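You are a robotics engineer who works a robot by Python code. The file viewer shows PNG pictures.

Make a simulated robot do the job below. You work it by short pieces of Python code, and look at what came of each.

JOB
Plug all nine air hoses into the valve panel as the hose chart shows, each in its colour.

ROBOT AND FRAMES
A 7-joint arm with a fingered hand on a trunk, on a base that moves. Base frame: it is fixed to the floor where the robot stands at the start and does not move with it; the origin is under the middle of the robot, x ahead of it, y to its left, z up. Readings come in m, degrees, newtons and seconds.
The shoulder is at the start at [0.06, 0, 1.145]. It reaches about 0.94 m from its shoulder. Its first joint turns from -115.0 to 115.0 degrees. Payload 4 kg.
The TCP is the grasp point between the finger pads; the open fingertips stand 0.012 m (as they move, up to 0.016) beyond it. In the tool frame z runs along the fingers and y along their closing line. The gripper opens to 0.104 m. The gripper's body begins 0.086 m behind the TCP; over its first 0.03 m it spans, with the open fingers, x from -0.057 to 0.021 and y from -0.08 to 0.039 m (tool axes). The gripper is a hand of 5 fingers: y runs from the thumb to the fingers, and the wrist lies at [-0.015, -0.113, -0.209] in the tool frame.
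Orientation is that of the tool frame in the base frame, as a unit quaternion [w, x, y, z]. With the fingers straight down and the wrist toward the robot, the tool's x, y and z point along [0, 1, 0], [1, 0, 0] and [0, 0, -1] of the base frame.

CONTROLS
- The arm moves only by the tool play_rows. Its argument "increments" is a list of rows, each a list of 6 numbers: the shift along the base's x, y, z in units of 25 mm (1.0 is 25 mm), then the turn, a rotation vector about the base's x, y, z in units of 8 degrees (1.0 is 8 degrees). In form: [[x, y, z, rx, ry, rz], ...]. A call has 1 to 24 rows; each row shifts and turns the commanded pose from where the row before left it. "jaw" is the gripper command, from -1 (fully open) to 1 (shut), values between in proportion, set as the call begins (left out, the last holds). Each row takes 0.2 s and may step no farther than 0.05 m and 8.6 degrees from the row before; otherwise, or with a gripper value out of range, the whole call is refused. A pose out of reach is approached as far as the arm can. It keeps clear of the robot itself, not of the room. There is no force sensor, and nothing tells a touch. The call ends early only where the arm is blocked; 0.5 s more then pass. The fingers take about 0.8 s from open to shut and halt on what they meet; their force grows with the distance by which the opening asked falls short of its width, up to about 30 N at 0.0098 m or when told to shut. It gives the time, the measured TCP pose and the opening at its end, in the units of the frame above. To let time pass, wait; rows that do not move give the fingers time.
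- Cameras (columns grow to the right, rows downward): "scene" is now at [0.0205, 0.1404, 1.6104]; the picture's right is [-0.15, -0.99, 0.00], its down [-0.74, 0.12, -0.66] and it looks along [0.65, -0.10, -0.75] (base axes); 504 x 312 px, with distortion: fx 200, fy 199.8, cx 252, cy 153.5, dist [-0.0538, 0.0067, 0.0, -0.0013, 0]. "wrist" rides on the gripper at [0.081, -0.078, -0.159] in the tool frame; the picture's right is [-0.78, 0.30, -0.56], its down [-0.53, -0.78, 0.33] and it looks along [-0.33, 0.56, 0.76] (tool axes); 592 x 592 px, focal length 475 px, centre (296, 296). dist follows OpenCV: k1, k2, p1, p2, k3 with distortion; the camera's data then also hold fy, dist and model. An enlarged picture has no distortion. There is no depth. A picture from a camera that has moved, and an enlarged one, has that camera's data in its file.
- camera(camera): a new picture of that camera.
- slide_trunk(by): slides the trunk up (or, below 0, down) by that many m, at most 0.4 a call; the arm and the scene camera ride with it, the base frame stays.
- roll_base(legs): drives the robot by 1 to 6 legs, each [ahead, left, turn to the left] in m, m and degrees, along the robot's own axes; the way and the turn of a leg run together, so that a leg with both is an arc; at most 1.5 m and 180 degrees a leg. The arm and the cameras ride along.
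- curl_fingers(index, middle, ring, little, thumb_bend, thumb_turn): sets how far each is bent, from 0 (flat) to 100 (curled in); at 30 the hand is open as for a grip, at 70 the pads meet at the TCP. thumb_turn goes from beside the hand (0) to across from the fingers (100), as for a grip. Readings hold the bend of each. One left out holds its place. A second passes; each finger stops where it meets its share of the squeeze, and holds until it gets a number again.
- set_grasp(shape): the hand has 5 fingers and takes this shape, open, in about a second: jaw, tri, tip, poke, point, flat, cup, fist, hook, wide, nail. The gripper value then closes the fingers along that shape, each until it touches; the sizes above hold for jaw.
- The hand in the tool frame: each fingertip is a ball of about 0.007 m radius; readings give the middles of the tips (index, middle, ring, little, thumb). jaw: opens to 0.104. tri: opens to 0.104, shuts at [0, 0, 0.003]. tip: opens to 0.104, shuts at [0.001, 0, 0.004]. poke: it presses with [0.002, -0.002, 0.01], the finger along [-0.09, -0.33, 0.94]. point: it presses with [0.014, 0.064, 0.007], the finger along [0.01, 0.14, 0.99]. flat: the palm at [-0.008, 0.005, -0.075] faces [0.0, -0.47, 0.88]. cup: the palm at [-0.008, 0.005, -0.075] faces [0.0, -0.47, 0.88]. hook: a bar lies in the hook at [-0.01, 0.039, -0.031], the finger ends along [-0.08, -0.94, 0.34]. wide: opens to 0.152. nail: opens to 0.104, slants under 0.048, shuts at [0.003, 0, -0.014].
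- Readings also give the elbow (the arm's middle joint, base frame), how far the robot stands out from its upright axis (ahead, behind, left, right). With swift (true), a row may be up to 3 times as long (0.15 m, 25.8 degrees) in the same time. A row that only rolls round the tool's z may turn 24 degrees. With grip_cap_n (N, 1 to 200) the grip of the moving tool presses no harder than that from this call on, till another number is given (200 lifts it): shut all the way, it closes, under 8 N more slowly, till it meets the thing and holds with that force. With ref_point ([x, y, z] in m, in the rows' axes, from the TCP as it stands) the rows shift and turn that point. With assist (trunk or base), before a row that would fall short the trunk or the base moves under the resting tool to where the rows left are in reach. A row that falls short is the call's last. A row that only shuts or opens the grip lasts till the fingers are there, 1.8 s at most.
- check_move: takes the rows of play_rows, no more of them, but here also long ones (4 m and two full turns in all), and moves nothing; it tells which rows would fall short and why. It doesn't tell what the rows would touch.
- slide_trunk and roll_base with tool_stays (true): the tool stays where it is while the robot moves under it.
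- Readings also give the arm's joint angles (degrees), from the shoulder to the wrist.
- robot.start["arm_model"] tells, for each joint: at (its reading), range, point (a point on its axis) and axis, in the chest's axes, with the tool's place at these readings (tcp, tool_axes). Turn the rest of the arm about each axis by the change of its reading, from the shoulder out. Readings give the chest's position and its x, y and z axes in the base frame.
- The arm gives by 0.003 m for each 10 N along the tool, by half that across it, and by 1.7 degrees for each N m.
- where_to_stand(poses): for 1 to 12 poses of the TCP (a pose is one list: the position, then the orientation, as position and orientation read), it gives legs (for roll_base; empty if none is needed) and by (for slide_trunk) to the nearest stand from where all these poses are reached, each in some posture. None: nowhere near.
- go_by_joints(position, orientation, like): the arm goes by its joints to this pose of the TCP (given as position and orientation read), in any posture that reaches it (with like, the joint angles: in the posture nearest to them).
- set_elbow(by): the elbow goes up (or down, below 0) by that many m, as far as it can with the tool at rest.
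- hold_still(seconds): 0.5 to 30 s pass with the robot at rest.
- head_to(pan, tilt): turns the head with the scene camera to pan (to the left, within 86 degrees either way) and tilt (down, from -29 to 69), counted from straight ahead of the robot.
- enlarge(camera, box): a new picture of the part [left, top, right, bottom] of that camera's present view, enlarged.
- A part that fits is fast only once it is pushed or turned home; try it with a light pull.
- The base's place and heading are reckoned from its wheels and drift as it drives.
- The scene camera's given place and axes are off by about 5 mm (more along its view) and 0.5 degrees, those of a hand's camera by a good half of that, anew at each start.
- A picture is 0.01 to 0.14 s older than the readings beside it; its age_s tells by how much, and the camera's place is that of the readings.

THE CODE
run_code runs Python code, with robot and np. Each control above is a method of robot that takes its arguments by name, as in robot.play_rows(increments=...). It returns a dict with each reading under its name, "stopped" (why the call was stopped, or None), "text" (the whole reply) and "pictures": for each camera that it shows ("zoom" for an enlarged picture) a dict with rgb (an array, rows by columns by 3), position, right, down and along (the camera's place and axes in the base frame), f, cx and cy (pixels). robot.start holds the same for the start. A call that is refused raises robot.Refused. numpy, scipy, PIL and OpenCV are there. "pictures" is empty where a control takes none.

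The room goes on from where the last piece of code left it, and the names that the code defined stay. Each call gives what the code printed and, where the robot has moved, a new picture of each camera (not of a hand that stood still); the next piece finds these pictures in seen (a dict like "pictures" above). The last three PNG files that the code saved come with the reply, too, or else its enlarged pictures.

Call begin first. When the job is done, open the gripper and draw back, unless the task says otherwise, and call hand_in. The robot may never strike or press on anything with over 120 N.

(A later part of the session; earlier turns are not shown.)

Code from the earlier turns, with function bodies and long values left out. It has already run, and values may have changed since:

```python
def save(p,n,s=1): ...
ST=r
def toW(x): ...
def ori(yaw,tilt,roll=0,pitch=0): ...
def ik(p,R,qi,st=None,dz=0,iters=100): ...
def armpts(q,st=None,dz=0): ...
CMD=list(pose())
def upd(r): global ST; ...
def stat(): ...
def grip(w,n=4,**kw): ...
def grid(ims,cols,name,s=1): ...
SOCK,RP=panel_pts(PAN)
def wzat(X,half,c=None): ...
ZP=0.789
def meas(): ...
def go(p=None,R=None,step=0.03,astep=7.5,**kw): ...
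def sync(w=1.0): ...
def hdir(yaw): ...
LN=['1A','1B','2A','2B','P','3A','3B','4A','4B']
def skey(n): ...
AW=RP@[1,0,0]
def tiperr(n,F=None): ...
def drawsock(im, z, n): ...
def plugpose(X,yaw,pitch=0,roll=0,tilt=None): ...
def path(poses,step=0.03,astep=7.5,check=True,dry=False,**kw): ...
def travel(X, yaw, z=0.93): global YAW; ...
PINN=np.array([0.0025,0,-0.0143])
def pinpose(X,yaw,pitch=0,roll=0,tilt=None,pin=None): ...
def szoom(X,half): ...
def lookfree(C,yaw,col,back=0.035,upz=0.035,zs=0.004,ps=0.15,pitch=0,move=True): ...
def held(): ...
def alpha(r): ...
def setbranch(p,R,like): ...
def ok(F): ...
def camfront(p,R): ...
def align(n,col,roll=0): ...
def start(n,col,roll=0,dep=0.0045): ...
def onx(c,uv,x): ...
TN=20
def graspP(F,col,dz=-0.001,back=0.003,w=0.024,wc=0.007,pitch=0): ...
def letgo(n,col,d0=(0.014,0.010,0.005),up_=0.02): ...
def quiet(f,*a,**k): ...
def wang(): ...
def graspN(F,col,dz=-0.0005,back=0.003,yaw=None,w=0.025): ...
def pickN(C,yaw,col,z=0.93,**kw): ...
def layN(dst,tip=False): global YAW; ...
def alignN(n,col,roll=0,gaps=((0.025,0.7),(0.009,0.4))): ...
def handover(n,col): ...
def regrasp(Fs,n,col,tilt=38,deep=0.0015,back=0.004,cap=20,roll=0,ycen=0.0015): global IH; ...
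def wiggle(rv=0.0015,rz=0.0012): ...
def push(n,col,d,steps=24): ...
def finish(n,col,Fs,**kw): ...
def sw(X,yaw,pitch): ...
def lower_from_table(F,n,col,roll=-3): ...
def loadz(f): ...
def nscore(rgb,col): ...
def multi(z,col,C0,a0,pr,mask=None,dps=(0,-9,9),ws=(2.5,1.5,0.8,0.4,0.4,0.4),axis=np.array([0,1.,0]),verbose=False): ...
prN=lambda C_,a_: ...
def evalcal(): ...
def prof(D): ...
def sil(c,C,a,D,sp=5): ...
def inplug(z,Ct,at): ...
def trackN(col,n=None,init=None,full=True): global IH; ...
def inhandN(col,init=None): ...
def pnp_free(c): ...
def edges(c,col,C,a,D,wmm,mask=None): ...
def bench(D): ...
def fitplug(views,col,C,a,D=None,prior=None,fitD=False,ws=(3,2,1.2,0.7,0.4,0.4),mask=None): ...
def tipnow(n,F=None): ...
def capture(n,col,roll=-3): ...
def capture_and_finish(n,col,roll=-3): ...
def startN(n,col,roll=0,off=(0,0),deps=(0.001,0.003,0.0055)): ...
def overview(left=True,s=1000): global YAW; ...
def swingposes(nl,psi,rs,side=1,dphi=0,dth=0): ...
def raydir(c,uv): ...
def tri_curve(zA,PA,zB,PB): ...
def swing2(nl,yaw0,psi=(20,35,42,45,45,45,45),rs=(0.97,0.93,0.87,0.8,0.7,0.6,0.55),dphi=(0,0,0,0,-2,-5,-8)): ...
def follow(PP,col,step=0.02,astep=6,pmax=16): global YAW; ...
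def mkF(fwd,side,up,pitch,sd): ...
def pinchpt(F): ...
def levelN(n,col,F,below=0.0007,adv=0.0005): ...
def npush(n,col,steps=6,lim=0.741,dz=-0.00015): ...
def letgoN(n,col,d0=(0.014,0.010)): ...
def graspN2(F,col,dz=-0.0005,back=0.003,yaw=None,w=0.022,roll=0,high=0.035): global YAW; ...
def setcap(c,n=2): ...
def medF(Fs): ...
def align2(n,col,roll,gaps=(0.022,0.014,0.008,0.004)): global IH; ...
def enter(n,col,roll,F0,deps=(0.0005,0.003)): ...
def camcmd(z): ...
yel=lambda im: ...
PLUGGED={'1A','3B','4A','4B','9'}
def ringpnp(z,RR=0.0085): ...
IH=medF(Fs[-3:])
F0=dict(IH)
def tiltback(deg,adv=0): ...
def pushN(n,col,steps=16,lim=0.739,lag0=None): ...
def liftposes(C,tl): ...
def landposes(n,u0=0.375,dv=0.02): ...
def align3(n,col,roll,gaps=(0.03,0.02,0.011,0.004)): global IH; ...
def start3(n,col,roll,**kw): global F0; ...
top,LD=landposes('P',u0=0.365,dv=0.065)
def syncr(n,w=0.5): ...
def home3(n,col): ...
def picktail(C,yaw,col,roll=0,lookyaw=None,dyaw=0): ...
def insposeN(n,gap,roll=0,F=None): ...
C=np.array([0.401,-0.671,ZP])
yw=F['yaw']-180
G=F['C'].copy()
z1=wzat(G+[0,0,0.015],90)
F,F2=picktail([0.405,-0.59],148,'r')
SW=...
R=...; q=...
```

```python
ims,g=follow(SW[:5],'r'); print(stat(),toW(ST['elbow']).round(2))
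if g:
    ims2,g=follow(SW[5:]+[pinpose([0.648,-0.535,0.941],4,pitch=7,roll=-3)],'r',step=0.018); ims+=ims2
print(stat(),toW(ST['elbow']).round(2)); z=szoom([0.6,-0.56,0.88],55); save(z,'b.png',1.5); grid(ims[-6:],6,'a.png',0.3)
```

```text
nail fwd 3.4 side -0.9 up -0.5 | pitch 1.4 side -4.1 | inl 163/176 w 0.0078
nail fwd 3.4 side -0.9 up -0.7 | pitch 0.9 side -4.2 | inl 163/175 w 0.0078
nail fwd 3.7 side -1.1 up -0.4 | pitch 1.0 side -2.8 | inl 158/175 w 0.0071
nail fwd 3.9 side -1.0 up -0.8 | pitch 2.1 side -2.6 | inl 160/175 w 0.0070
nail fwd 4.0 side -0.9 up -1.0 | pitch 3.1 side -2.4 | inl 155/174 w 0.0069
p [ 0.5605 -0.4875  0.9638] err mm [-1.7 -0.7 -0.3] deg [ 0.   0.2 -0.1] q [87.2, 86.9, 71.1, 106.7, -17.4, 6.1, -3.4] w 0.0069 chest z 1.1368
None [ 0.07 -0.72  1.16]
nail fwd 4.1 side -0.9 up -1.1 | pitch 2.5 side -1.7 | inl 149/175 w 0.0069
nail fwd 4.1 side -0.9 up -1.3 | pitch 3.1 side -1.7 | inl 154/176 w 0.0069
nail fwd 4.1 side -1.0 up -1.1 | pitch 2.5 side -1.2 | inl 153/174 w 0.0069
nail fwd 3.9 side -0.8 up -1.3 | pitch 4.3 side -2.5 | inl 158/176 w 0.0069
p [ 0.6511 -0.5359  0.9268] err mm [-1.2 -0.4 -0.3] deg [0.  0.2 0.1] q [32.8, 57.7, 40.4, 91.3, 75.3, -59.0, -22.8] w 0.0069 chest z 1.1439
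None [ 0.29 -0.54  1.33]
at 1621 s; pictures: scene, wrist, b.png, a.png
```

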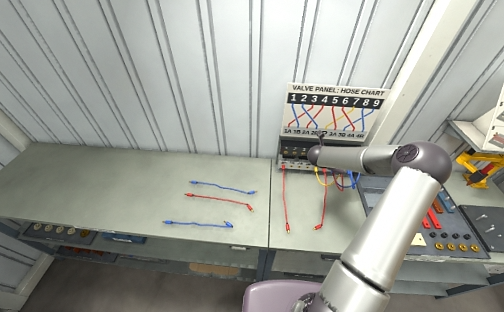

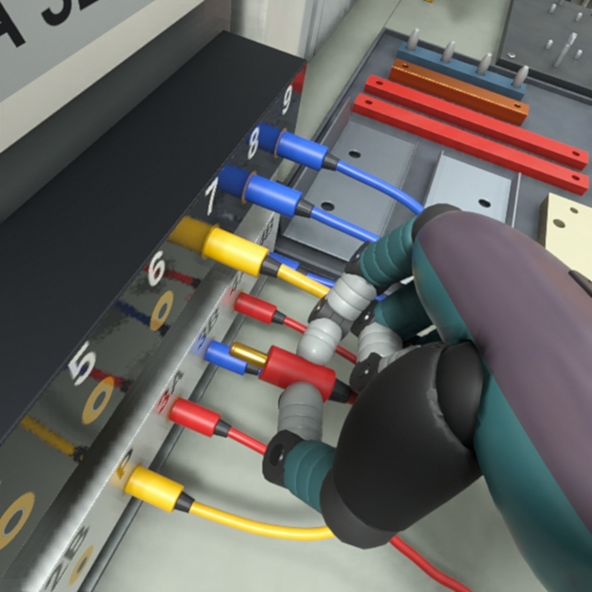

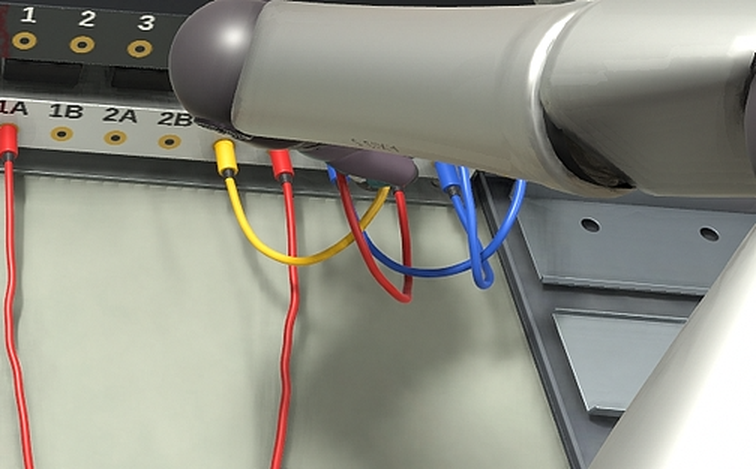

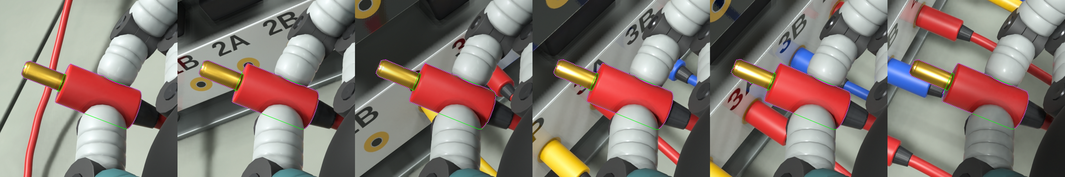

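```python
def align3(n,col,roll,gaps=(0.03,0.02,0.011,0.004),w0=0.0):
    global IH
    Fs=[]
    for i,gap in enumerate(gaps):
        p,R=insposeN(n,gap,roll); assert camfront(p,R)<0.737
        go(p,R,step=0.008,astep=4)
        if i<2 or n in LN and i<3: syncr(n,w0 if i==0 else 0.0)
        F=trackN(col); e=tiperr(n); Fs.append(F)
        if not(held() and F['inl']>45): raise Exception('grasp bad')
    IH=medF(Fs[-3:]); print('use fwd %.1f up %.1f pitch %.1f side %.1f'%(IH['fwd'],IH['up'],IH['pitch'],IH['side']),'camfront at 3mm %.3f'%camfront(*insposeN(n,-0.003,roll)))
    go(*insposeN(n,0.002,roll),step=0.003); return drawsock(F['im'],F['views'][0],n)
def pushN(n,col,steps=16,lim=0.739):
    global IH
    ims=[]; log=[]; nw=0; good=False; e,lag=tipnow(n); L=-lag[0]; hist=[e[0]]
    for k in range(steps):
        tag=''
        if L>2.9 and e[0]<13.0 and (nw==0 or (nw==1 and L>4.3)):
            wiggle(*((0.0012,0.001) if nw==0 else (0.002,0.0015))); nw+=1; tag='w'
        else:
            if camfront(CMD[0]+AW*0.0015,CMD[1])>lim: tiltback(2); tag='t'
            go(CMD[0]+AW*0.0015+[0,0,-0.00005]); nw=0 if L<4.3 else nw
        old=IH; F,_=quiet(trackN,col,n,full=False); ims.append(drawsock(F['im'],F['views'][0],n))
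        if F['inl']<35 or abs(F['up']-old['up'])>3: IH=F=old; tag+='?'
        e,lag=tipnow(n); L=-lag[0]; hist.append(e[0])
        log.append('%s%.1f/%.1f[f%.1f u%.1f p%.0f s%.0f]'%(tag,e[0],L,F['fwd'],F['up'],F['pitch'],F['side']))
        if not held() or F['fwd']<-2.5: print('SLIPPING'); break
        if e[0]>13.0 and hist[-2]>12.6 and L>3.9: good=True; break
        if e[0]>16.5: good=True; break
        if L>6.5: print('lag limit'); good=e[0]>12.6; break
    print(' '.join(log))
    go(CMD[0]-AW*(max(0,L)*1e-3+(0.001 if good else 0)),step=0.003)
    return ims,good
syncr('6',0.6)
g,ims=start3('6','r',-5,gaps=(0.034,0.026,0.012,0.004)); print(g)
if g: Fs,ims2=home3('6','r'); ims+=ims2
grid(ims,3,'a.png',0.5); print(stat())
```

```text
rings ['5', '6'] pinch corr [-1.5 -0.6  0.5]
  rings ['5'] pinch corr [ 0.1  0.  -0. ]
nail fwd 3.9 side -0.8 up -1.2 | pitch 4.8 side -2.6 | inl 152/170 w 0.0068
  tip rel socket u -33.9 v 0.2 z 0.3 | yaw 0.2 pitch 4.5
  rings [] pinch corr [-0.  0.  0.]
nail fwd 3.9 side -0.8 up -1.2 | pitch 5.7 side -3.0 | inl 150/167 w 0.0068
  tip rel socket u -26.0 v 0.2 z 0.4 | yaw 0.5 pitch 4.8
nail fwd 3.9 side -0.9 up -1.1 | pitch 5.2 side -2.7 | inl 143/165 w 0.0068
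  tip rel socket u -12.0 v -0.1 z -0.2 | yaw -0.3 pitch 4.2
nail fwd 3.9 side -0.9 up -1.1 | pitch 5.6 side -3.0 | inl 145/164 w 0.0068
  tip rel socket u -4.0 v 0.2 z 0.3 | yaw 0.3 pitch 4.6
use fwd 3.9 up -1.1 pitch 5.6 side -3.0 camfront at 3mm 0.735
nail fwd 4.4 side -1.3 up -0.8 | pitch 8.5 side -5.1 | inl 92/108 w 0.0067
  cmd 0.5 depth [2.3 2.1 1.8] lag [1.4 0.6 0.3]
nail fwd 4.2 side -1.2 up -1.2 | pitch 7.4 side -2.5 | inl 100/116 w 0.0068
  cmd 3.0 depth [ 3.5 -0.2 -0.9] lag [ 0.2 -0.3 -1.6]
True
  pinch off axis v -0.0 z -2.5
nail fwd 3.9 side -1.3 up -1.4 | pitch 5.5 side -3.8 | inl 98/114 w 0.0068
  depth [3.4 0.8 0.4] lag [-0.7  0.2 -1.4] world pitch 4.4 yaw 0.8
4.5/0.9[f3.1 u-2.6 p-3 s-2] 7.0/-0.3[f2.9 u-2.6 p-4 s-2] 7.3/0.8[f2.8 u-2.5 p-4 s-2] 8.7/0.8[f2.7 u-2.6 p-4 s-3] 9.3/1.2[f2.2 u-2.7 p-3 s-3] 9.0/2.6[f1.8 u-3.1 p-3 s-4] t9.4/3.7[f1.7 u-2.6 p-5 s-3] w9.6/3.5[f1.7 u-2.6 p-5 s-3] 9.8/4.8[f1.7 u-2.6 p-4 s-3] w12.7/2.1[f1.9 u-2.8 p-5 s-3] 13.0/3.2[f1.9 u-2.4 p-4 s-3] w?12.9/3.2[f1.9 u-2.4 p-4 s-3] ?13.0/4.7[f1.9 u-2.4 p-4 s-3] w14.3/3.6[f2.3 u-0.4 p-6 s-2] t14.3/4.9[f2.3 u0.1 p-8 s-2]
6 depth 13.8 v 1.3 z -0.3 yaw -0.6 pitch 1.3 inl 89/90
p [ 0.6552 -0.5397  0.9626] err mm [ 0.1  0.2 -0.7] deg [ 0.  -0.  -0.1] q [34.8, 53.7, 41.8, 92.9, 76.4, -57.1, -17.3] w 0.0217 chest z 1.145
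None
at 1652 s; pictures: scene, wrist, a.png
```

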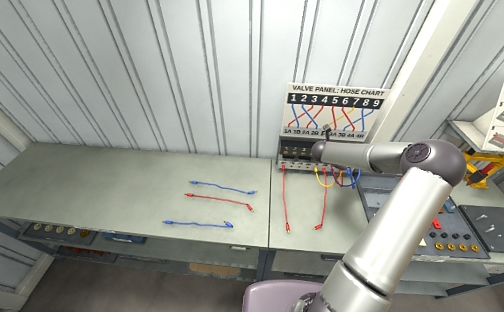

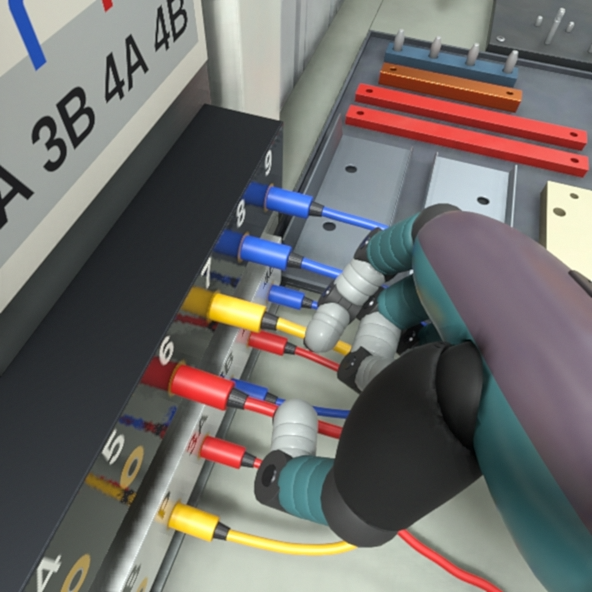

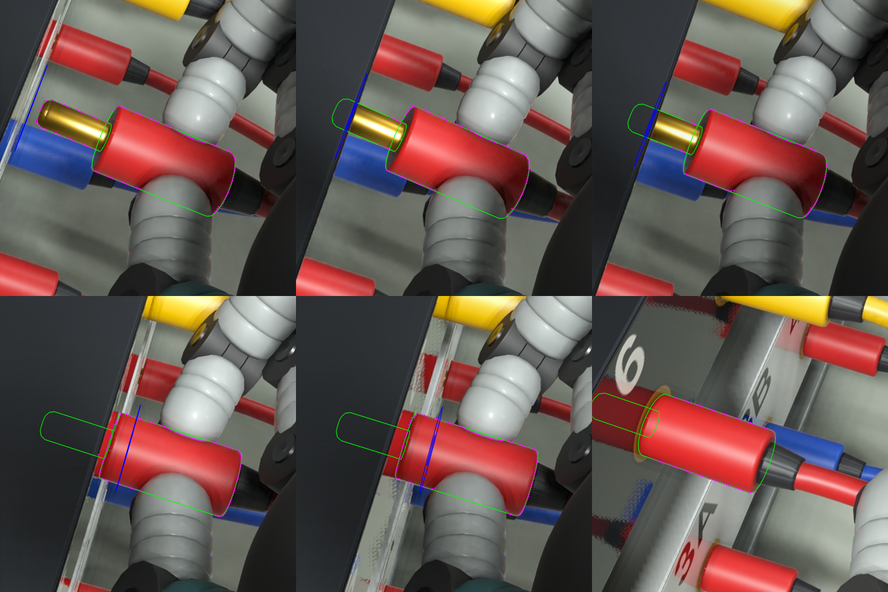

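```python
go(CMD[0]+[-0.02,0.02,0.04]); go(CMD[0]+[-0.08,0.0,0.05]); YAW=0
def goodbranch(X,yaw=45,z=1.03):
    travel(np.array([X[0],X[1],0]),yaw,z=z); q=ST['joint angles']
    if q[5]>-12 or q[4]>30: setbranch(*plugpose([X[0],X[1],z],yaw),[35,35,5,110,-60,-35,70])
goodbranch([0.47,-0.5]); print(stat())
F,F2=picktail([0.412,-0.484],118,'r'); setcap(10)
path([pinpose([0.412,-0.49,0.815],120),pinpose([0.404,-0.55,0.815],130),pinpose([0.41,-0.605,0.81],138),pinpose([0.41,-0.605,ZP+0.0005],138)],step=0.012); YAW=138
grip(0.024,n=3,grip_cap_n=200); go(CMD[0]+[0,0,0.015],step=0.008); go(CMD[0]+[0,0,0.1])
z=overview(left=True)
```

```text
p [ 0.4681 -0.5017  1.0327] err mm [ 0.3  0.4 -0.9] deg [-0. -0. -0.] q [37.8, 14.2, 9.2, 131.4, -50.3, -18.8, 82.1] w 0.0217 chest z 1.1454
None
plug [ 0.4115 -0.4808  0.7888] yaw 118.8 pitch -0.2 inl 144 150 med 0.011
lag [-0.   0.5  0.5] [-0.6  0.8  0.6]
nail fwd 1.1 side -0.9 up 0.4 | pitch 5.1 side -4.5 | inl 167/180 w 0.0081
nail fwd 1.2 side -0.8 up 0.3 | pitch 6.2 side -4.3 | inl 170/181 w 0.0081
at 1684 s; pictures: scene, wrist, a.png
```

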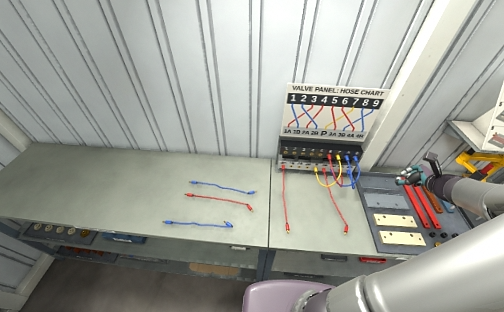

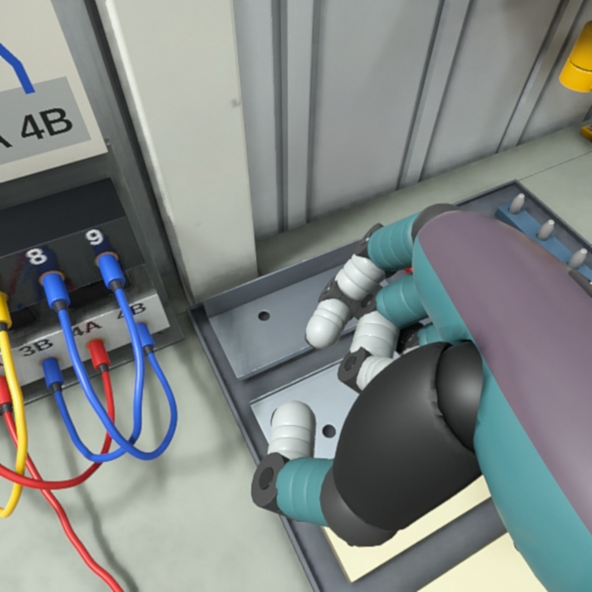

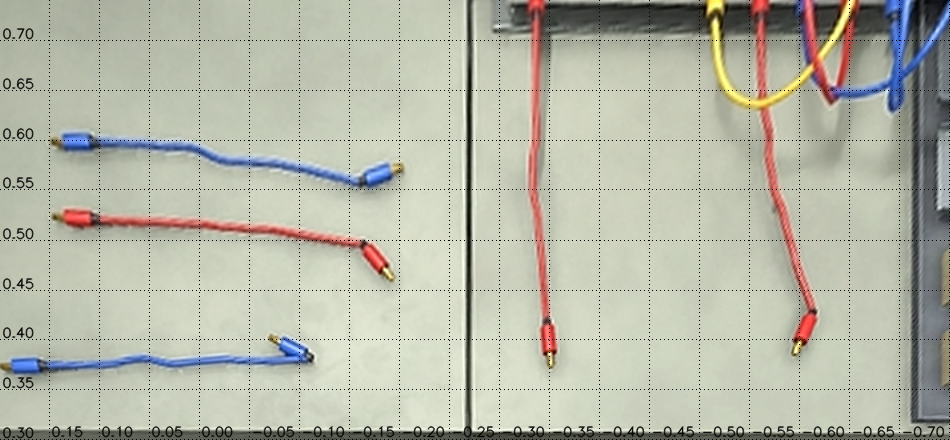

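```python
def fetch(C,tl,col,n,u0=0.365,dv=0.065):
    global top,LD,YAW
    travel(np.array([0.50,-0.3,0]),80,z=1.05); travel(np.array([C[0],C[1]-0.04,0]),90,z=1.0)
    F,F2=pickN(C,90,col); setcap(14)
    LP=liftposes(F['C'],tl); top,LD=landposes(n,u0=u0,dv=dv); path(LP+top,dry=True)
    path(LP,step=0.025); F=trackN(col,full=False); assert held()
    path(top,step=0.025); upd(robot.hold_still(seconds=1.2)); F=trackN(col,full=False); YAW=65; print(stat())
    z=szoom([0.40,-0.42,0.88],90); save(z,'b.png',1.4); path(LD,dry=True)
fetch([0.374,0.172],[0.383,-0.11],'b','2B')
```

```text
plug [0.3737 0.1716 0.7888] yaw 91.6 pitch -0.0 inl 154 158 med 0.011
nail fwd 3.4 side -1.0 up 0.1 | pitch -0.1 side -0.8 | inl 177/180 w 0.0094
nail fwd 3.4 side -0.9 up -0.1 | pitch 1.3 side -0.7 | inl 176/181 w 0.0093
every row is in reach
fingertips at the last pose, as now bent (base frame): [[0.529, 0.012, 1.173], [0.532, -0.034, 1.169], [0.532, -0.044, 1.153], [0.534, -0.051, 1.141], [0.507, 0.004, 1.174]] 10
nail fwd 3.3 side -0.9 up -1.4 | pitch 5.5 side -3.8 | inl 153/178 w 0.0067
nail fwd 3.5 side -1.1 up -1.0 | pitch 7.4 side -3.7 | inl 157/175 w 0.0067
p [ 0.3848 -0.343   1.1689] err mm [-1.   0.2 -0.6] deg [ 0.  -0.1 -0.1] q [22.3, 3.8, -14.5, 149.4, -69.5, -74.0, 110.8] w 0.0067 chest z 1.1452
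None
every row is in reach
fingertips at the last pose, as now bent (base frame): [[0.78, 0.123, 0.836], [0.751, 0.111, 0.874], [0.737, 0.1, 0.874], [0.726, 0.093, 0.873], [0.763, 0.14, 0.838]] 7
at 1716 s; pictures: scene, wrist, b.png
```

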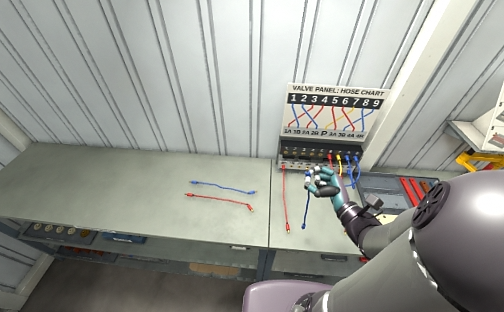

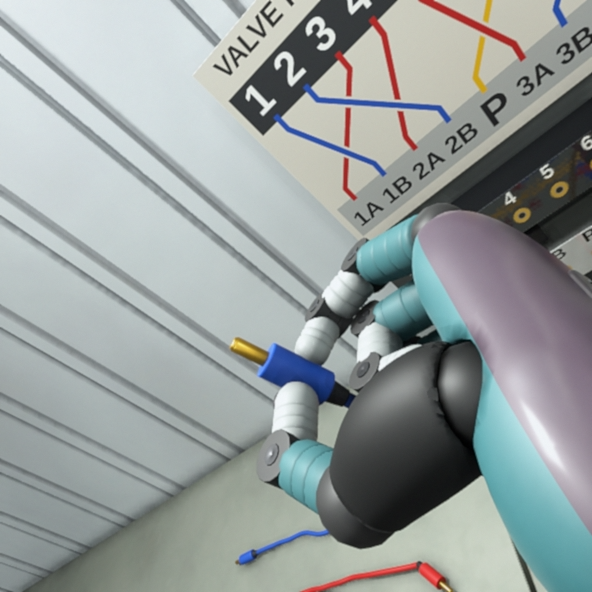

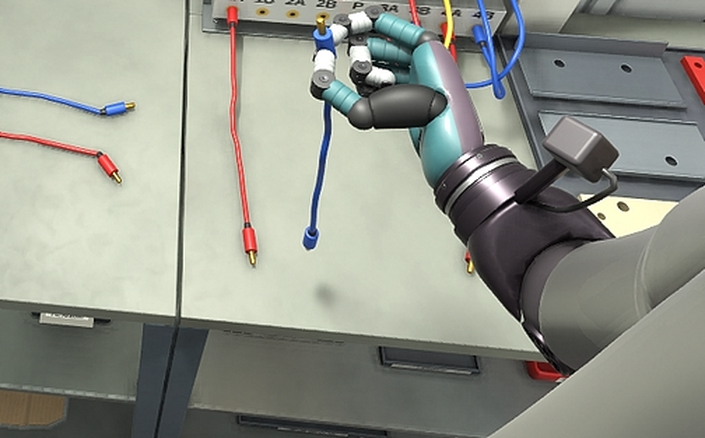

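```python
path(LD[:4],step=0.02); F=trackN('b',full=False); assert held()
path(LD[4:],step=0.02); F=trackN('b'); YAW=0; print(stat())
syncr('2B',0.6)
g,ims=start3('2B','b',-5); print(g)
if g: Fs,ims2=home3('2B','b'); ims+=ims2
grid(ims,3,'a.png',0.5); print(stat())
```

```text
nail fwd 3.5 side -1.0 up -0.9 | pitch 10.1 side -2.8 | inl 159/175 w 0.0069
nail fwd 3.7 side -1.2 up -1.2 | pitch 10.4 side -2.6 | inl 156/176 w 0.0068
p [ 0.6485 -0.4443  0.8234] err mm [-0.5  0.2 -0.9] deg [-0.2 -0.1  0.1] q [-4.9, 63.2, 0.6, 83.2, 106.1, -41.3, -15.6] w 0.0068 chest z 1.146
None
  rings ['1B', '2A', '2B'] pinch corr [-0.   0.1  0.2]
  rings ['3'] pinch corr [-0.8 -0.1 -0.4]
nail fwd 3.6 side -1.2 up -1.2 | pitch 10.3 side -2.3 | inl 152/175 w 0.0068
  tip rel socket u -30.8 v -0.2 z -0.4 | yaw -0.3 pitch 9.3
  rings ['3', '4'] pinch corr [-0.2 -0.3 -0.1]
nail fwd 3.7 side -1.2 up -1.1 | pitch 10.3 side -2.4 | inl 152/175 w 0.0068
  tip rel socket u -20.2 v -0.3 z 0.0 | yaw -0.0 pitch 9.4
  rings [] pinch corr [0. 0. 0.]
nail fwd 3.5 side -1.0 up -0.7 | pitch 10.9 side -3.0 | inl 151/176 w 0.0072
  tip rel socket u -11.2 v 0.1 z 0.6 | yaw 0.7 pitch 9.8
nail fwd 3.5 side -1.0 up -0.7 | pitch 11.6 side -3.2 | inl 157/176 w 0.0072
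  tip rel socket u -4.0 v 0.2 z 0.3 | yaw 0.2 pitch 10.6
use fwd 3.5 up -0.7 pitch 10.9 side -3.0 camfront at 3mm 0.736
nail fwd 3.3 side -0.7 up -1.9 | pitch 16.4 side -5.1 | inl 48/51 w 0.0078
  cmd 0.5 depth [ 0.5  1.  -0. ] lag [ 0.8  0.1 -1.3]
nail fwd 3.4 side -1.2 up -0.2 | pitch 20.1 side -5.7 | inl 26/26 w 0.0079
  cmd 3.0 depth [1.1 2.4 2.9] lag [-0.7  0.5 -1.7]
False
p [ 0.6852 -0.4572  0.816 ] err mm [ 0.5  0.4 -3.2] deg [-0.1 -0.   0.2] q [-3.9, 70.3, 2.8, 67.8, 114.2, -52.4, -28.2] w 0.0079 chest z 1.1436
None
at 1736 s; pictures: scene, wrist, a.png
```

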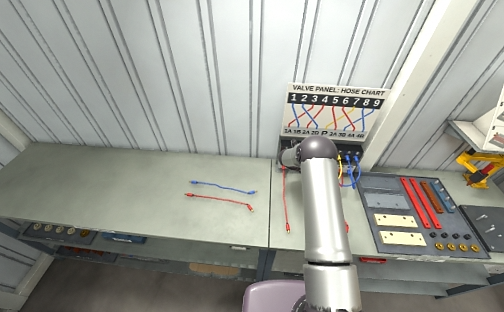

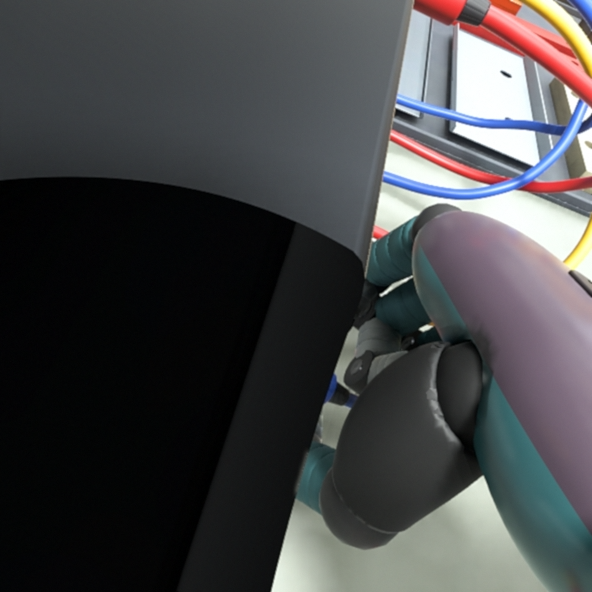

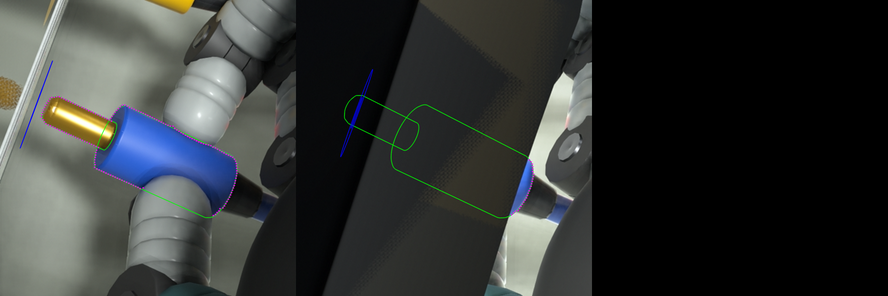

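```python
Pp=CMD[0]+CMD[1]@pinchpt(F0); e=RP.T@(Pp-SOCK[skey('2B')]); print(e*1e3)
go(CMD[0]+RP@[0.0003,-e[1],-e[2]],step=0.0015); tiltback(7,0.0)
G=mkF(2.5,-1,-2.5,-6,-3); F=trackN('b','2B',init=(G['C'],G['a'])); print(tipnow('2B'),camfront(*CMD)); save(drawsock(F['im'],F['views'][0],'2B'),'a.png',0.7); print(stat())
```

```text
[-26.9012  -0.      -5.2086]
nail fwd 2.0 side -0.5 up -3.7 | pitch -3.1 side -1.9 | inl 109/126 w 0.0077
(array([ 3.5009, -0.6853, -1.4513]), array([ 1.3909,  0.9558, -0.7963])) 0.7171384003548733
p [ 0.689  -0.4571  0.8236] err mm [ 2.7  0.5 -1.2] deg [-0.1  0.   0.2] q [-6.2, 68.7, -0.6, 72.5, 109.1, -47.3, -16.6] w 0.0077 chest z 1.1436
None
at 1739 s; pictures: scene, wrist, a.png
```

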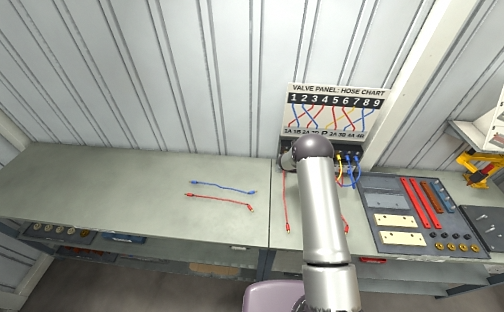

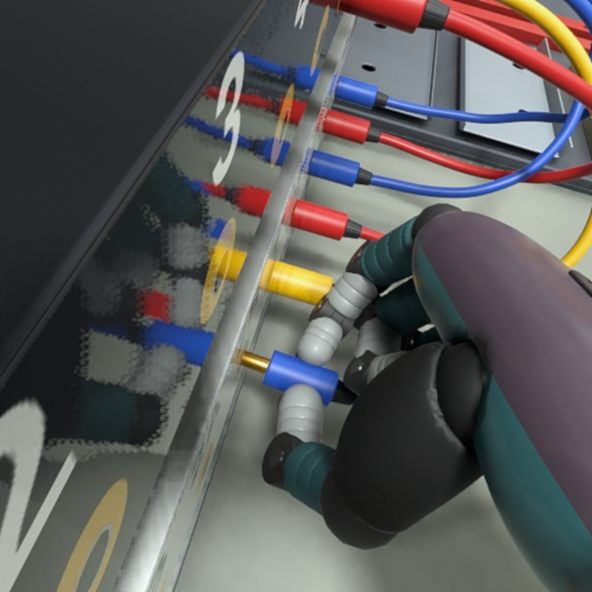

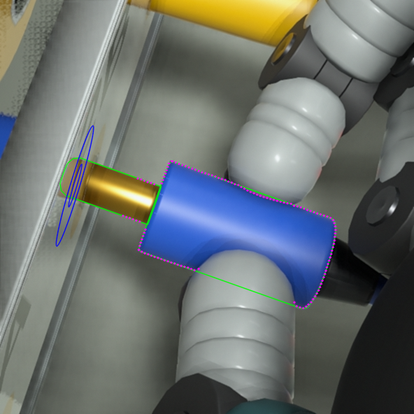

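```python
setcap(30,3); ims,g=pushN('2B','b',steps=26,lim=0.73); print(g); ims=ims[-2:]
if g:
    PLUGGED.add('2B'); Fs=letgoN('2B','b',d0=(0.014,)); ims.append(Fs['im'])
    go(CMD[0]+[-0.02,0.02,0.04]); go(CMD[0]+[-0.03,0.03,0.12]); YAW=0
    z=overview(left=False)
grid(ims,3,'c.png',0.5)
```

```text
3.5/0.4[f2.2 u-4.0 p-3 s-2] 4.2/0.7[f1.8 u-3.9 p-2 s-3] 6.8/-0.3[f1.8 u-3.8 p-2 s-3] 6.7/1.1[f1.7 u-4.0 p-2 s-3] 7.5/1.3[f1.2 u-3.7 p-2 s-4] 7.6/2.7[f1.2 u-3.7 p-2 s-4] 7.7/4.0[f1.1 u-3.6 p-1 s-4] w8.7/2.6[f0.6 u-4.0 p-4 s-3] 7.8/4.5[f0.1 u-4.1 p-3 s-4] w9.0/3.4[f0.2 u-3.5 p-3 s-3] t9.4/4.6[f0.4 u-2.8 p-4 s-4] w11.9/2.2[f0.7 u-1.7 p-5 s-3] 12.8/2.9[f0.7 u-1.8 p-5 s-3] 13.0/4.0[f0.6 u-1.7 p-5 s-3]
True
2B depth 13.7 v 0.0 z 0.6 yaw -0.3 pitch 2.8 inl 90/91
at 1769 s; pictures: scene, wrist, a.png, c.png
```

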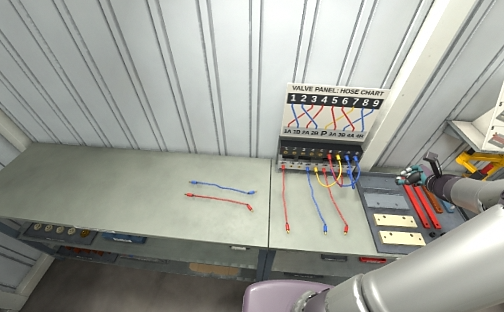

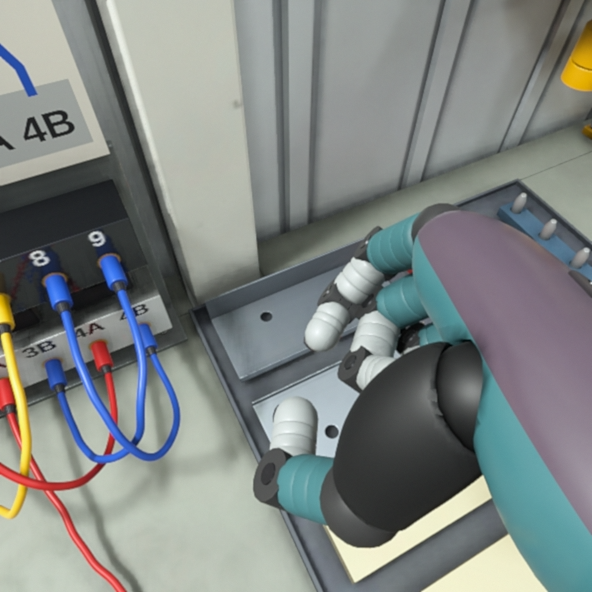

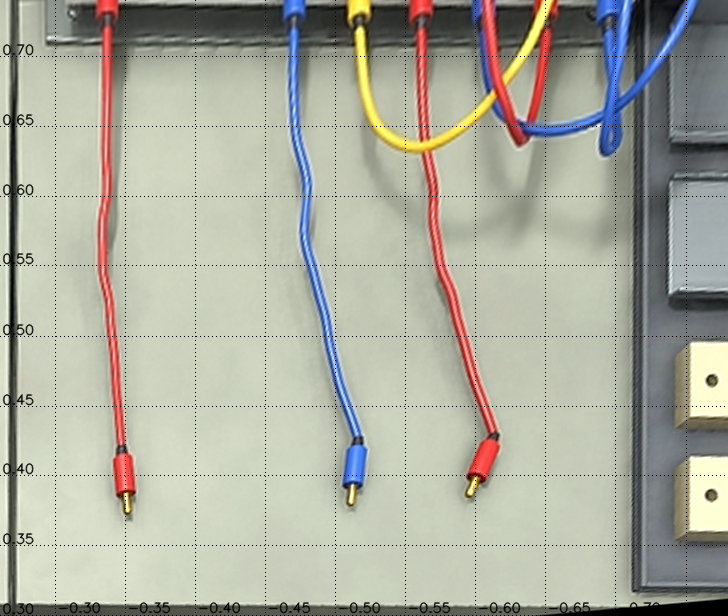

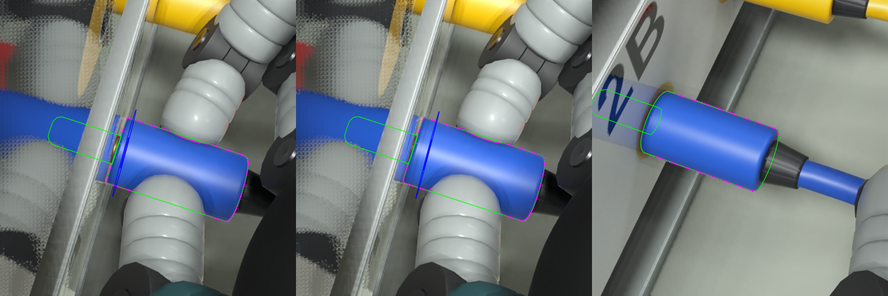

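```python
goodbranch([0.47,-0.6]); print(stat())
F,F2=picktail([0.411,-0.606],158,'r'); setcap(18); print(stat())
v5=SOCK[skey('5')][1]
SW=[pinpose([0.412,-0.595,0.835],158,pitch=2),pinpose([0.402,-0.52,0.85],158,pitch=4)]+swing2('3A',158,psi=(25,38,44,47,47,47,47),rs=(0.96,0.92,0.86,0.79,0.69,0.6,0.55))
ims,g=follow(SW,'r'); print(stat())
if g:
    ims2,g=follow([pinpose([0.648,-0.47,0.94],8,pitch=11),pinpose([0.646,v5,0.941],2,pitch=8,roll=-4)],'r',step=0.015); ims+=ims2
z=szoom([0.6,-0.52,0.88],55); save(z,'b.png',1.5); grid(ims[-6:],6,'a.png',0.3)
```

```text
p [ 0.4689 -0.6021  1.0327] err mm [-0.1  0.4 -0.2] deg [-0.4  0.   0.1] q [75.6, 25.6, 37.0, 120.6, -82.5, -13.8, 96.9] w 0.0219 chest z 1.1442
None
plug [ 0.411  -0.6046  0.7888] yaw 156.7 pitch 0.0 inl 149 153 med 0.014
lag [-0.2 -0.3 -1.5] [-0.5  0.9  0.5]
nail fwd 2.7 side -1.0 up 0.2 | pitch 0.3 side -5.0 | inl 176/178 w 0.0091
nail fwd 2.8 side -0.9 up -0.2 | pitch 0.3 side -4.3 | inl 177/180 w 0.0090
p [ 0.4113 -0.6055  0.7895] err mm [-0.  -0.7 -0.5] deg [-0.2 -0.4  0.1] q [37.4, 70.9, -8.4, 72.8, -141.6, -73.4, 53.5] w 0.0078 chest z 1.1465
None
nail fwd 2.8 side -1.1 up -0.9 | pitch 0.8 side -4.6 | inl 172/177 w 0.0078
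nail fwd 2.8 side -1.1 up -0.8 | pitch 0.6 side -4.5 | inl 170/177 w 0.0078
nail fwd 2.8 side -1.1 up -0.9 | pitch 0.5 side -4.6 | inl 172/178 w 0.0078
nail fwd 2.8 side -1.1 up -1.0 | pitch 1.0 side -4.7 | inl 169/177 w 0.0078
nail fwd 2.9 side -0.7 up -0.8 | pitch 1.8 side -4.7 | inl 172/176 w 0.0069
nail fwd 3.5 side -0.8 up -0.5 | pitch 5.4 side -6.7 | inl 160/177 w 0.0074
nail fwd 3.6 side -1.2 up -1.1 | pitch 4.5 side -3.9 | inl 154/177 w 0.0063
nail fwd 3.2 side -1.0 up -1.4 | pitch 3.1 side -1.8 | inl 158/178 w 0.0067
nail fwd 3.2 side -1.0 up -1.5 | pitch 2.9 side -1.7 | inl 154/178 w 0.0067
p [ 0.6549 -0.4372  0.9315] err mm [-0.9  0.5  0.1] deg [0.1 0.2 0.3] q [-17.7, 49.0, -22.6, 102.4, 51.5, -17.3, 38.0] w 0.0067 chest z 1.1443
None
nail fwd 2.9 side -1.0 up -1.8 | pitch 4.2 side -2.0 | inl 144/177 w 0.0067
nail fwd 2.9 side -1.0 up -1.8 | pitch 3.8 side -1.5 | inl 157/177 w 0.0067
at 1800 s; pictures: scene, wrist, b.png, a.png
```

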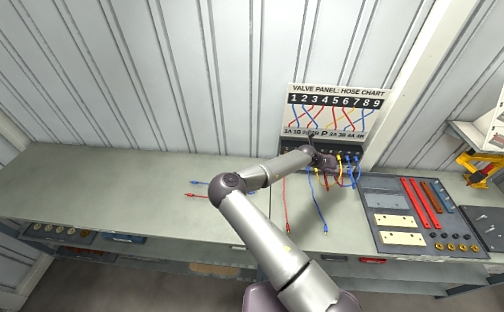

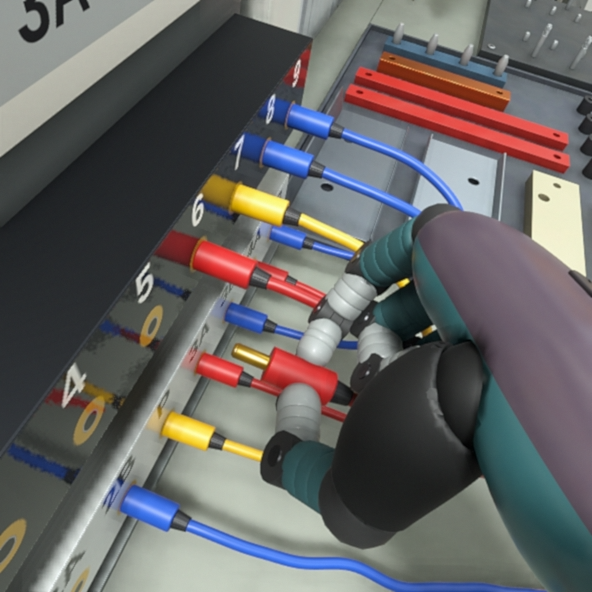

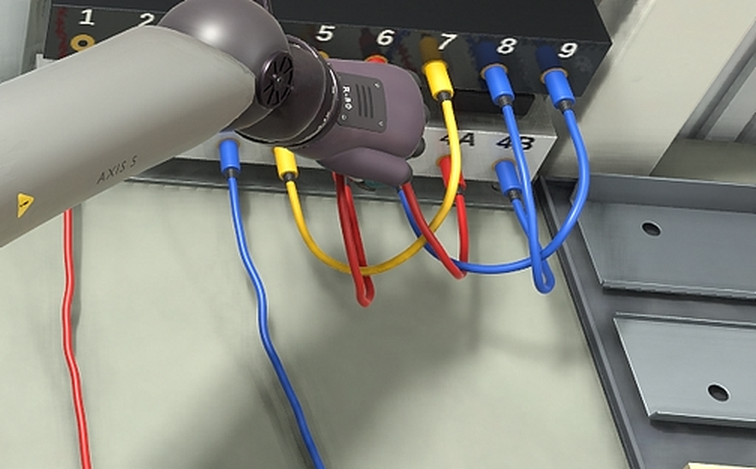

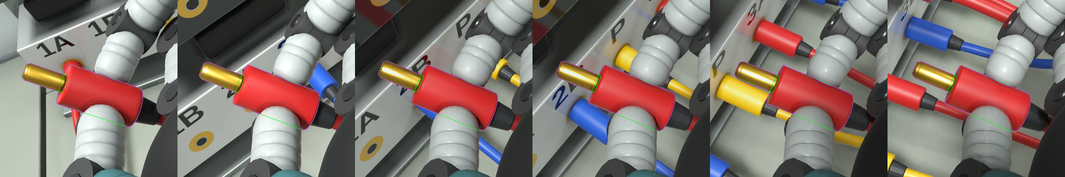

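```python
syncr('5',0.6)
g,ims=start3('5','r',-5,gaps=(0.034,0.026,0.012,0.004)); print(g)
if g: Fs,ims2=home3('5','r'); ims+=ims2
grid(ims,3,'a.png',0.5); print(stat())
```

```text
rings ['4', '5'] pinch corr [-0.4 -0.8  0.7]
  rings ['5'] pinch corr [ 0.   0.6 -0.4]
nail fwd 2.9 side -1.1 up -1.8 | pitch 4.6 side -1.6 | inl 158/176 w 0.0067
  tip rel socket u -34.0 v 0.8 z 0.1 | yaw 0.2 pitch 4.8
  rings [] pinch corr [ 0. -0.  0.]
nail fwd 2.9 side -1.0 up -1.7 | pitch 5.4 side -2.3 | inl 144/173 w 0.0067
  tip rel socket u -26.0 v 0.3 z 0.4 | yaw 0.9 pitch 4.8
nail fwd 2.3 side -1.1 up -2.1 | pitch 4.3 side -5.0 | inl 147/171 w 0.0067
  tip rel socket u -12.6 v 1.3 z -1.0 | yaw 2.5 pitch 3.0
nail fwd 2.4 side -1.3 up -1.9 | pitch 4.5 side -4.7 | inl 152/171 w 0.0066
  tip rel socket u -3.9 v 0.0 z 0.2 | yaw -0.2 pitch 4.2
use fwd 2.4 up -1.9 pitch 4.5 side -4.7 camfront at 3mm 0.737
nail fwd 3.0 side -1.2 up -1.9 | pitch 6.4 side -1.5 | inl 95/111 w 0.0076
  cmd 0.5 depth [ 0.9 -1.2  0.7] lag [-0.1  0.2 -0.6]
nail fwd 2.9 side -1.5 up -1.7 | pitch 6.5 side -3.7 | inl 97/113 w 0.0076
  cmd 3.0 depth [3.6 1.7 0.6] lag [ 0.2  1.8 -0.7]
True
  pinch off axis v -0.0 z -2.0
nail fwd 2.0 side -1.4 up -2.6 | pitch 3.5 side -4.3 | inl 99/115 w 0.0071
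  depth [4.3 0.7 0.3] lag [ 0.5  0.7 -0.5] world pitch 3.1 yaw -0.6
3.8/1.7[f1.7 u-3.6 p-3 s0] 4.8/2.1[f1.7 u-3.4 p-3 s1] 6.8/1.6[f1.6 u-3.8 p-3 s0] 7.2/2.8[f1.7 u-3.1 p-3 s0] t7.9/2.8[f0.9 u-3.0 p-6 s-2] 9.2/2.5[f0.5 u-2.9 p-5 s-3] 9.5/3.7[f0.4 u-3.0 p-5 s-4] w10.0/3.4[f0.5 u-2.8 p-6 s-4] 10.1/4.6[f0.4 u-2.8 p-5 s-4] w11.6/3.6[f1.2 u-0.4 p-5 s-4] t11.9/4.6[f0.7 u-2.7 p-7 s-4] w13.9/2.7[f0.8 u-2.5 p-7 s-3] 14.0/4.0[f0.8 u-2.5 p-7 s-3]
5 depth 13.9 v 0.8 z 0.1 yaw -0.8 pitch 2.0 inl 88/89
p [ 0.655  -0.499   0.9613] err mm [ 0.  -0.7 -1.5] deg [-0.1  0.  -0. ] q [-43.7, 74.2, -75.2, 93.4, 61.1, 28.0, 64.8] w 0.0221 chest z 1.1266
None
at 1829 s; pictures: scene, wrist, a.png
```

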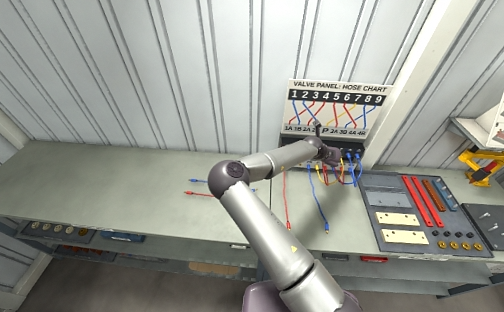

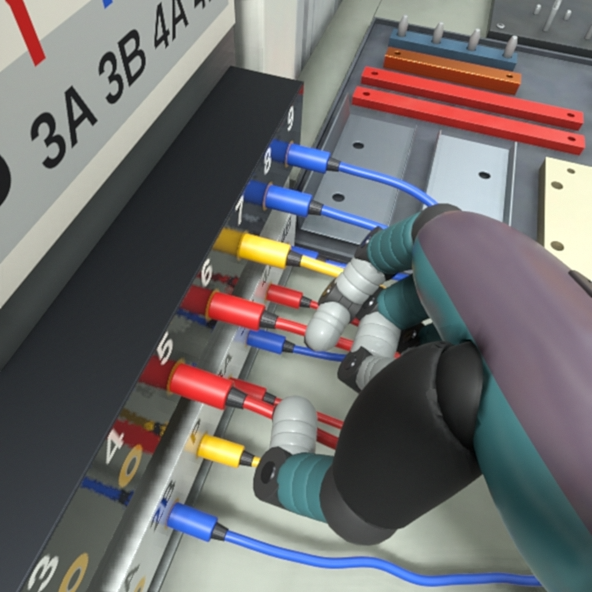

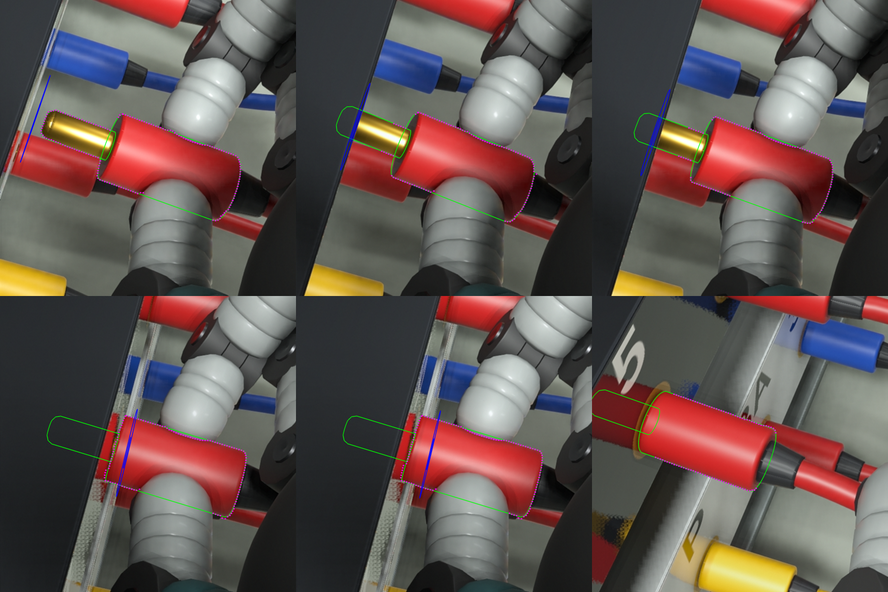

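```python
go(CMD[0]+[-0.02,0.02,0.04]); go(CMD[0]+[-0.08,0.0,0.05]); YAW=0
goodbranch([0.47,-0.52]); print(stat())
F,F2=picktail([0.408,-0.514],172,'b'); setcap(10)
path([pinpose([0.41,-0.52,0.812],170),pinpose([0.418,-0.555,0.812],160),pinpose([0.43,-0.585,0.81],150),pinpose([0.43,-0.585,ZP+0.0005],150)],step=0.012); YAW=150
grip(0.024,n=3,grip_cap_n=200); go(CMD[0]+[0,0,0.015],step=0.008); go(CMD[0]+[0,0,0.1])
z=overview(left=True); print(stat())
for n in ('2A','1B'):
    top,LD=landposes(n,u0=0.365,dv=0.065); q=np.array([22,4,-14,149,-70,-74,111.]); print(n)
    for p,R in top+LD:
        q,e=ik(p,R,q); print('  ',p.round(3),q.round(0),round(e,4))
```

```text
p [ 0.4686 -0.5251  1.0337] err mm [-0.4 -2.6  0.8] deg [0.3 0.2 0.2] q [52.1, 16.1, 20.5, 129.0, -59.6, -17.4, 86.8] w 0.0217 chest z 1.1425
None
plug [ 0.4061 -0.5129  0.7889] yaw 173.2 pitch -0.1 inl 159 160 med 0.016
lag [ 0.7 -0.  -0.8] [ 0.9 -0.2  0.5]
nail fwd 3.5 side -1.0 up -0.0 | pitch 0.0 side -3.3 | inl 179/182 w 0.0087
nail fwd 3.6 side -1.0 up -0.4 | pitch -0.1 side -3.0 | inl 179/181 w 0.0084
p [ 0.4986 -0.7221  1.0539] err mm [ 0.3  0.7 -0.2] deg [0.1 0.1 0. ] q [66.3, 33.1, 18.6, 97.7, -118.8, -26.9, 132.4] w 0.0238 chest z 1.1419
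None
2A
   [ 0.386 -0.301  1.17 ] [ 16.  -1.  -8. 152. -58. -67. 109.] 0.005
   [ 0.396 -0.311  1.124] [ 15.  14.  -7. 152. -46. -77.  95.] 0.0199
   [ 0.466 -0.322  1.101] [  2.  19.   2. 149.  -4. -69.  83.] 0.0
   [ 0.537 -0.34   1.06 ] [ -9.  26.   4. 135.  31. -57.  65.] 0.0
   [ 0.598 -0.359  1.001] [-15.  36.  -0. 117.  60. -47.  42.] 0.0
   [ 0.637 -0.379  0.929] [-15.  48.  -2. 101.  85. -42.  17.] 0.0
   [ 0.651 -0.394  0.867] [-10.  58.   2.  88. 103. -45.  -5.] 0.0
   [ 0.649 -0.402  0.824] [ -7.  64.   4.  82. 108. -46. -15.] 0.0
1B
   [ 0.386 -0.259  1.17 ] [  8.  -3.  -1. 152. -43. -61. 104.] 0.0246
   [ 0.396 -0.269  1.124] [  7.  13.   1. 152. -30. -74.  90.] 0.0377
   [ 0.466 -0.28   1.101] [ -5.  20.   9. 148.   9. -69.  78.] 0.0
   [ 0.537 -0.298  1.06 ] [-13.  27.   9. 133.  41. -59.  60.] 0.0
   [ 0.598 -0.317  1.001] [-16.  38.   6. 115.  67. -51.  37.] 0.0
   [ 0.637 -0.337  0.929] [-15.  49.   5.  98.  88. -49.  14.] 0.0
   [ 0.651 -0.352  0.867] [-11.  59.   8.  85. 102. -51.  -5.] 0.0
   [ 0.649 -0.36   0.824] [ -8.  65.  10.  79. 107. -52. -14.] 0.0
at 1861 s; pictures: scene, wrist, a.png
```

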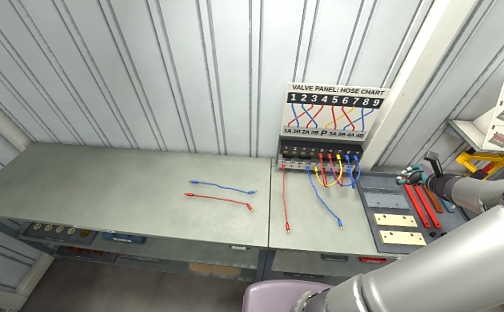

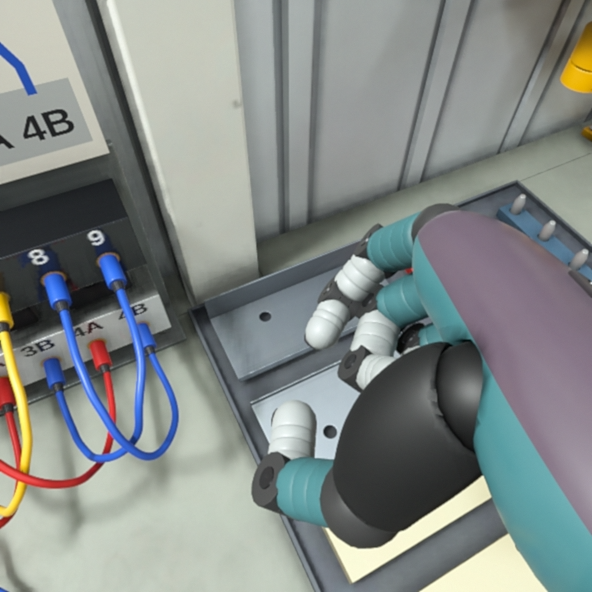

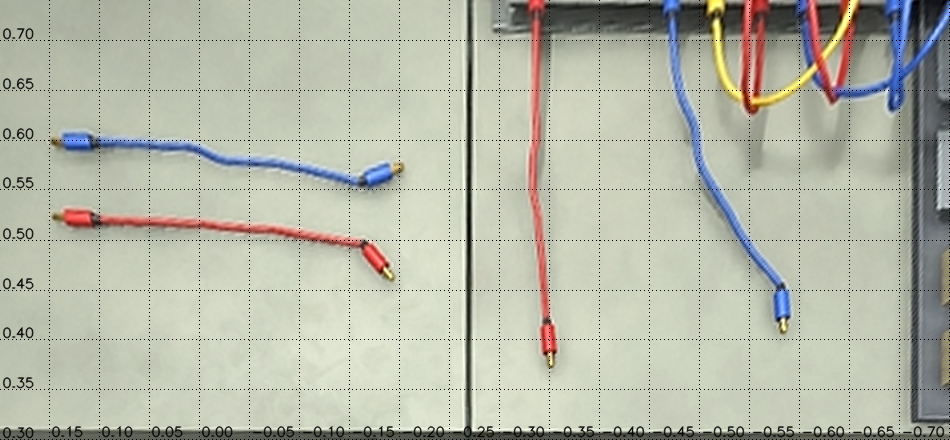

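```python
fetch([0.521,0.120],[0.495,-0.165],'r','2A',dv=0.023)
```

```text
plug [0.5201 0.1196 0.7888] yaw 87.3 pitch 0.1 inl 151 156 med 0.013
nail fwd 3.2 side -0.7 up -0.1 | pitch 0.7 side -0.3 | inl 176/180 w 0.0088
nail fwd 3.3 side -0.9 up -0.2 | pitch 2.0 side -0.7 | inl 176/178 w 0.0084
every row is in reach
fingertips at the last pose, as now bent (base frame): [[0.529, 0.012, 1.174], [0.534, -0.036, 1.169], [0.534, -0.045, 1.154], [0.535, -0.051, 1.143], [0.509, 0.003, 1.174]] 10
nail fwd 3.0 side -1.4 up -1.4 | pitch 3.9 side -4.3 | inl 157/178 w 0.0058
nail fwd 3.4 side -1.3 up -0.8 | pitch 5.6 side -2.3 | inl 159/174 w 0.0059
p [ 0.3862 -0.3436  1.1702] err mm [ 0.4 -0.4  0.7] deg [-0.1 -0.3  0.4] q [12.9, 3.3, -24.4, 148.6, -70.6, -74.2, 112.4] w 0.0059 chest z 1.1408
None
every row is in reach
fingertips at the last pose, as now bent (base frame): [[0.757, 0.148, 0.838], [0.728, 0.135, 0.875], [0.713, 0.126, 0.874], [0.703, 0.117, 0.874], [0.74, 0.163, 0.839]] 7
at 1890 s; pictures: scene, wrist, b.png
```

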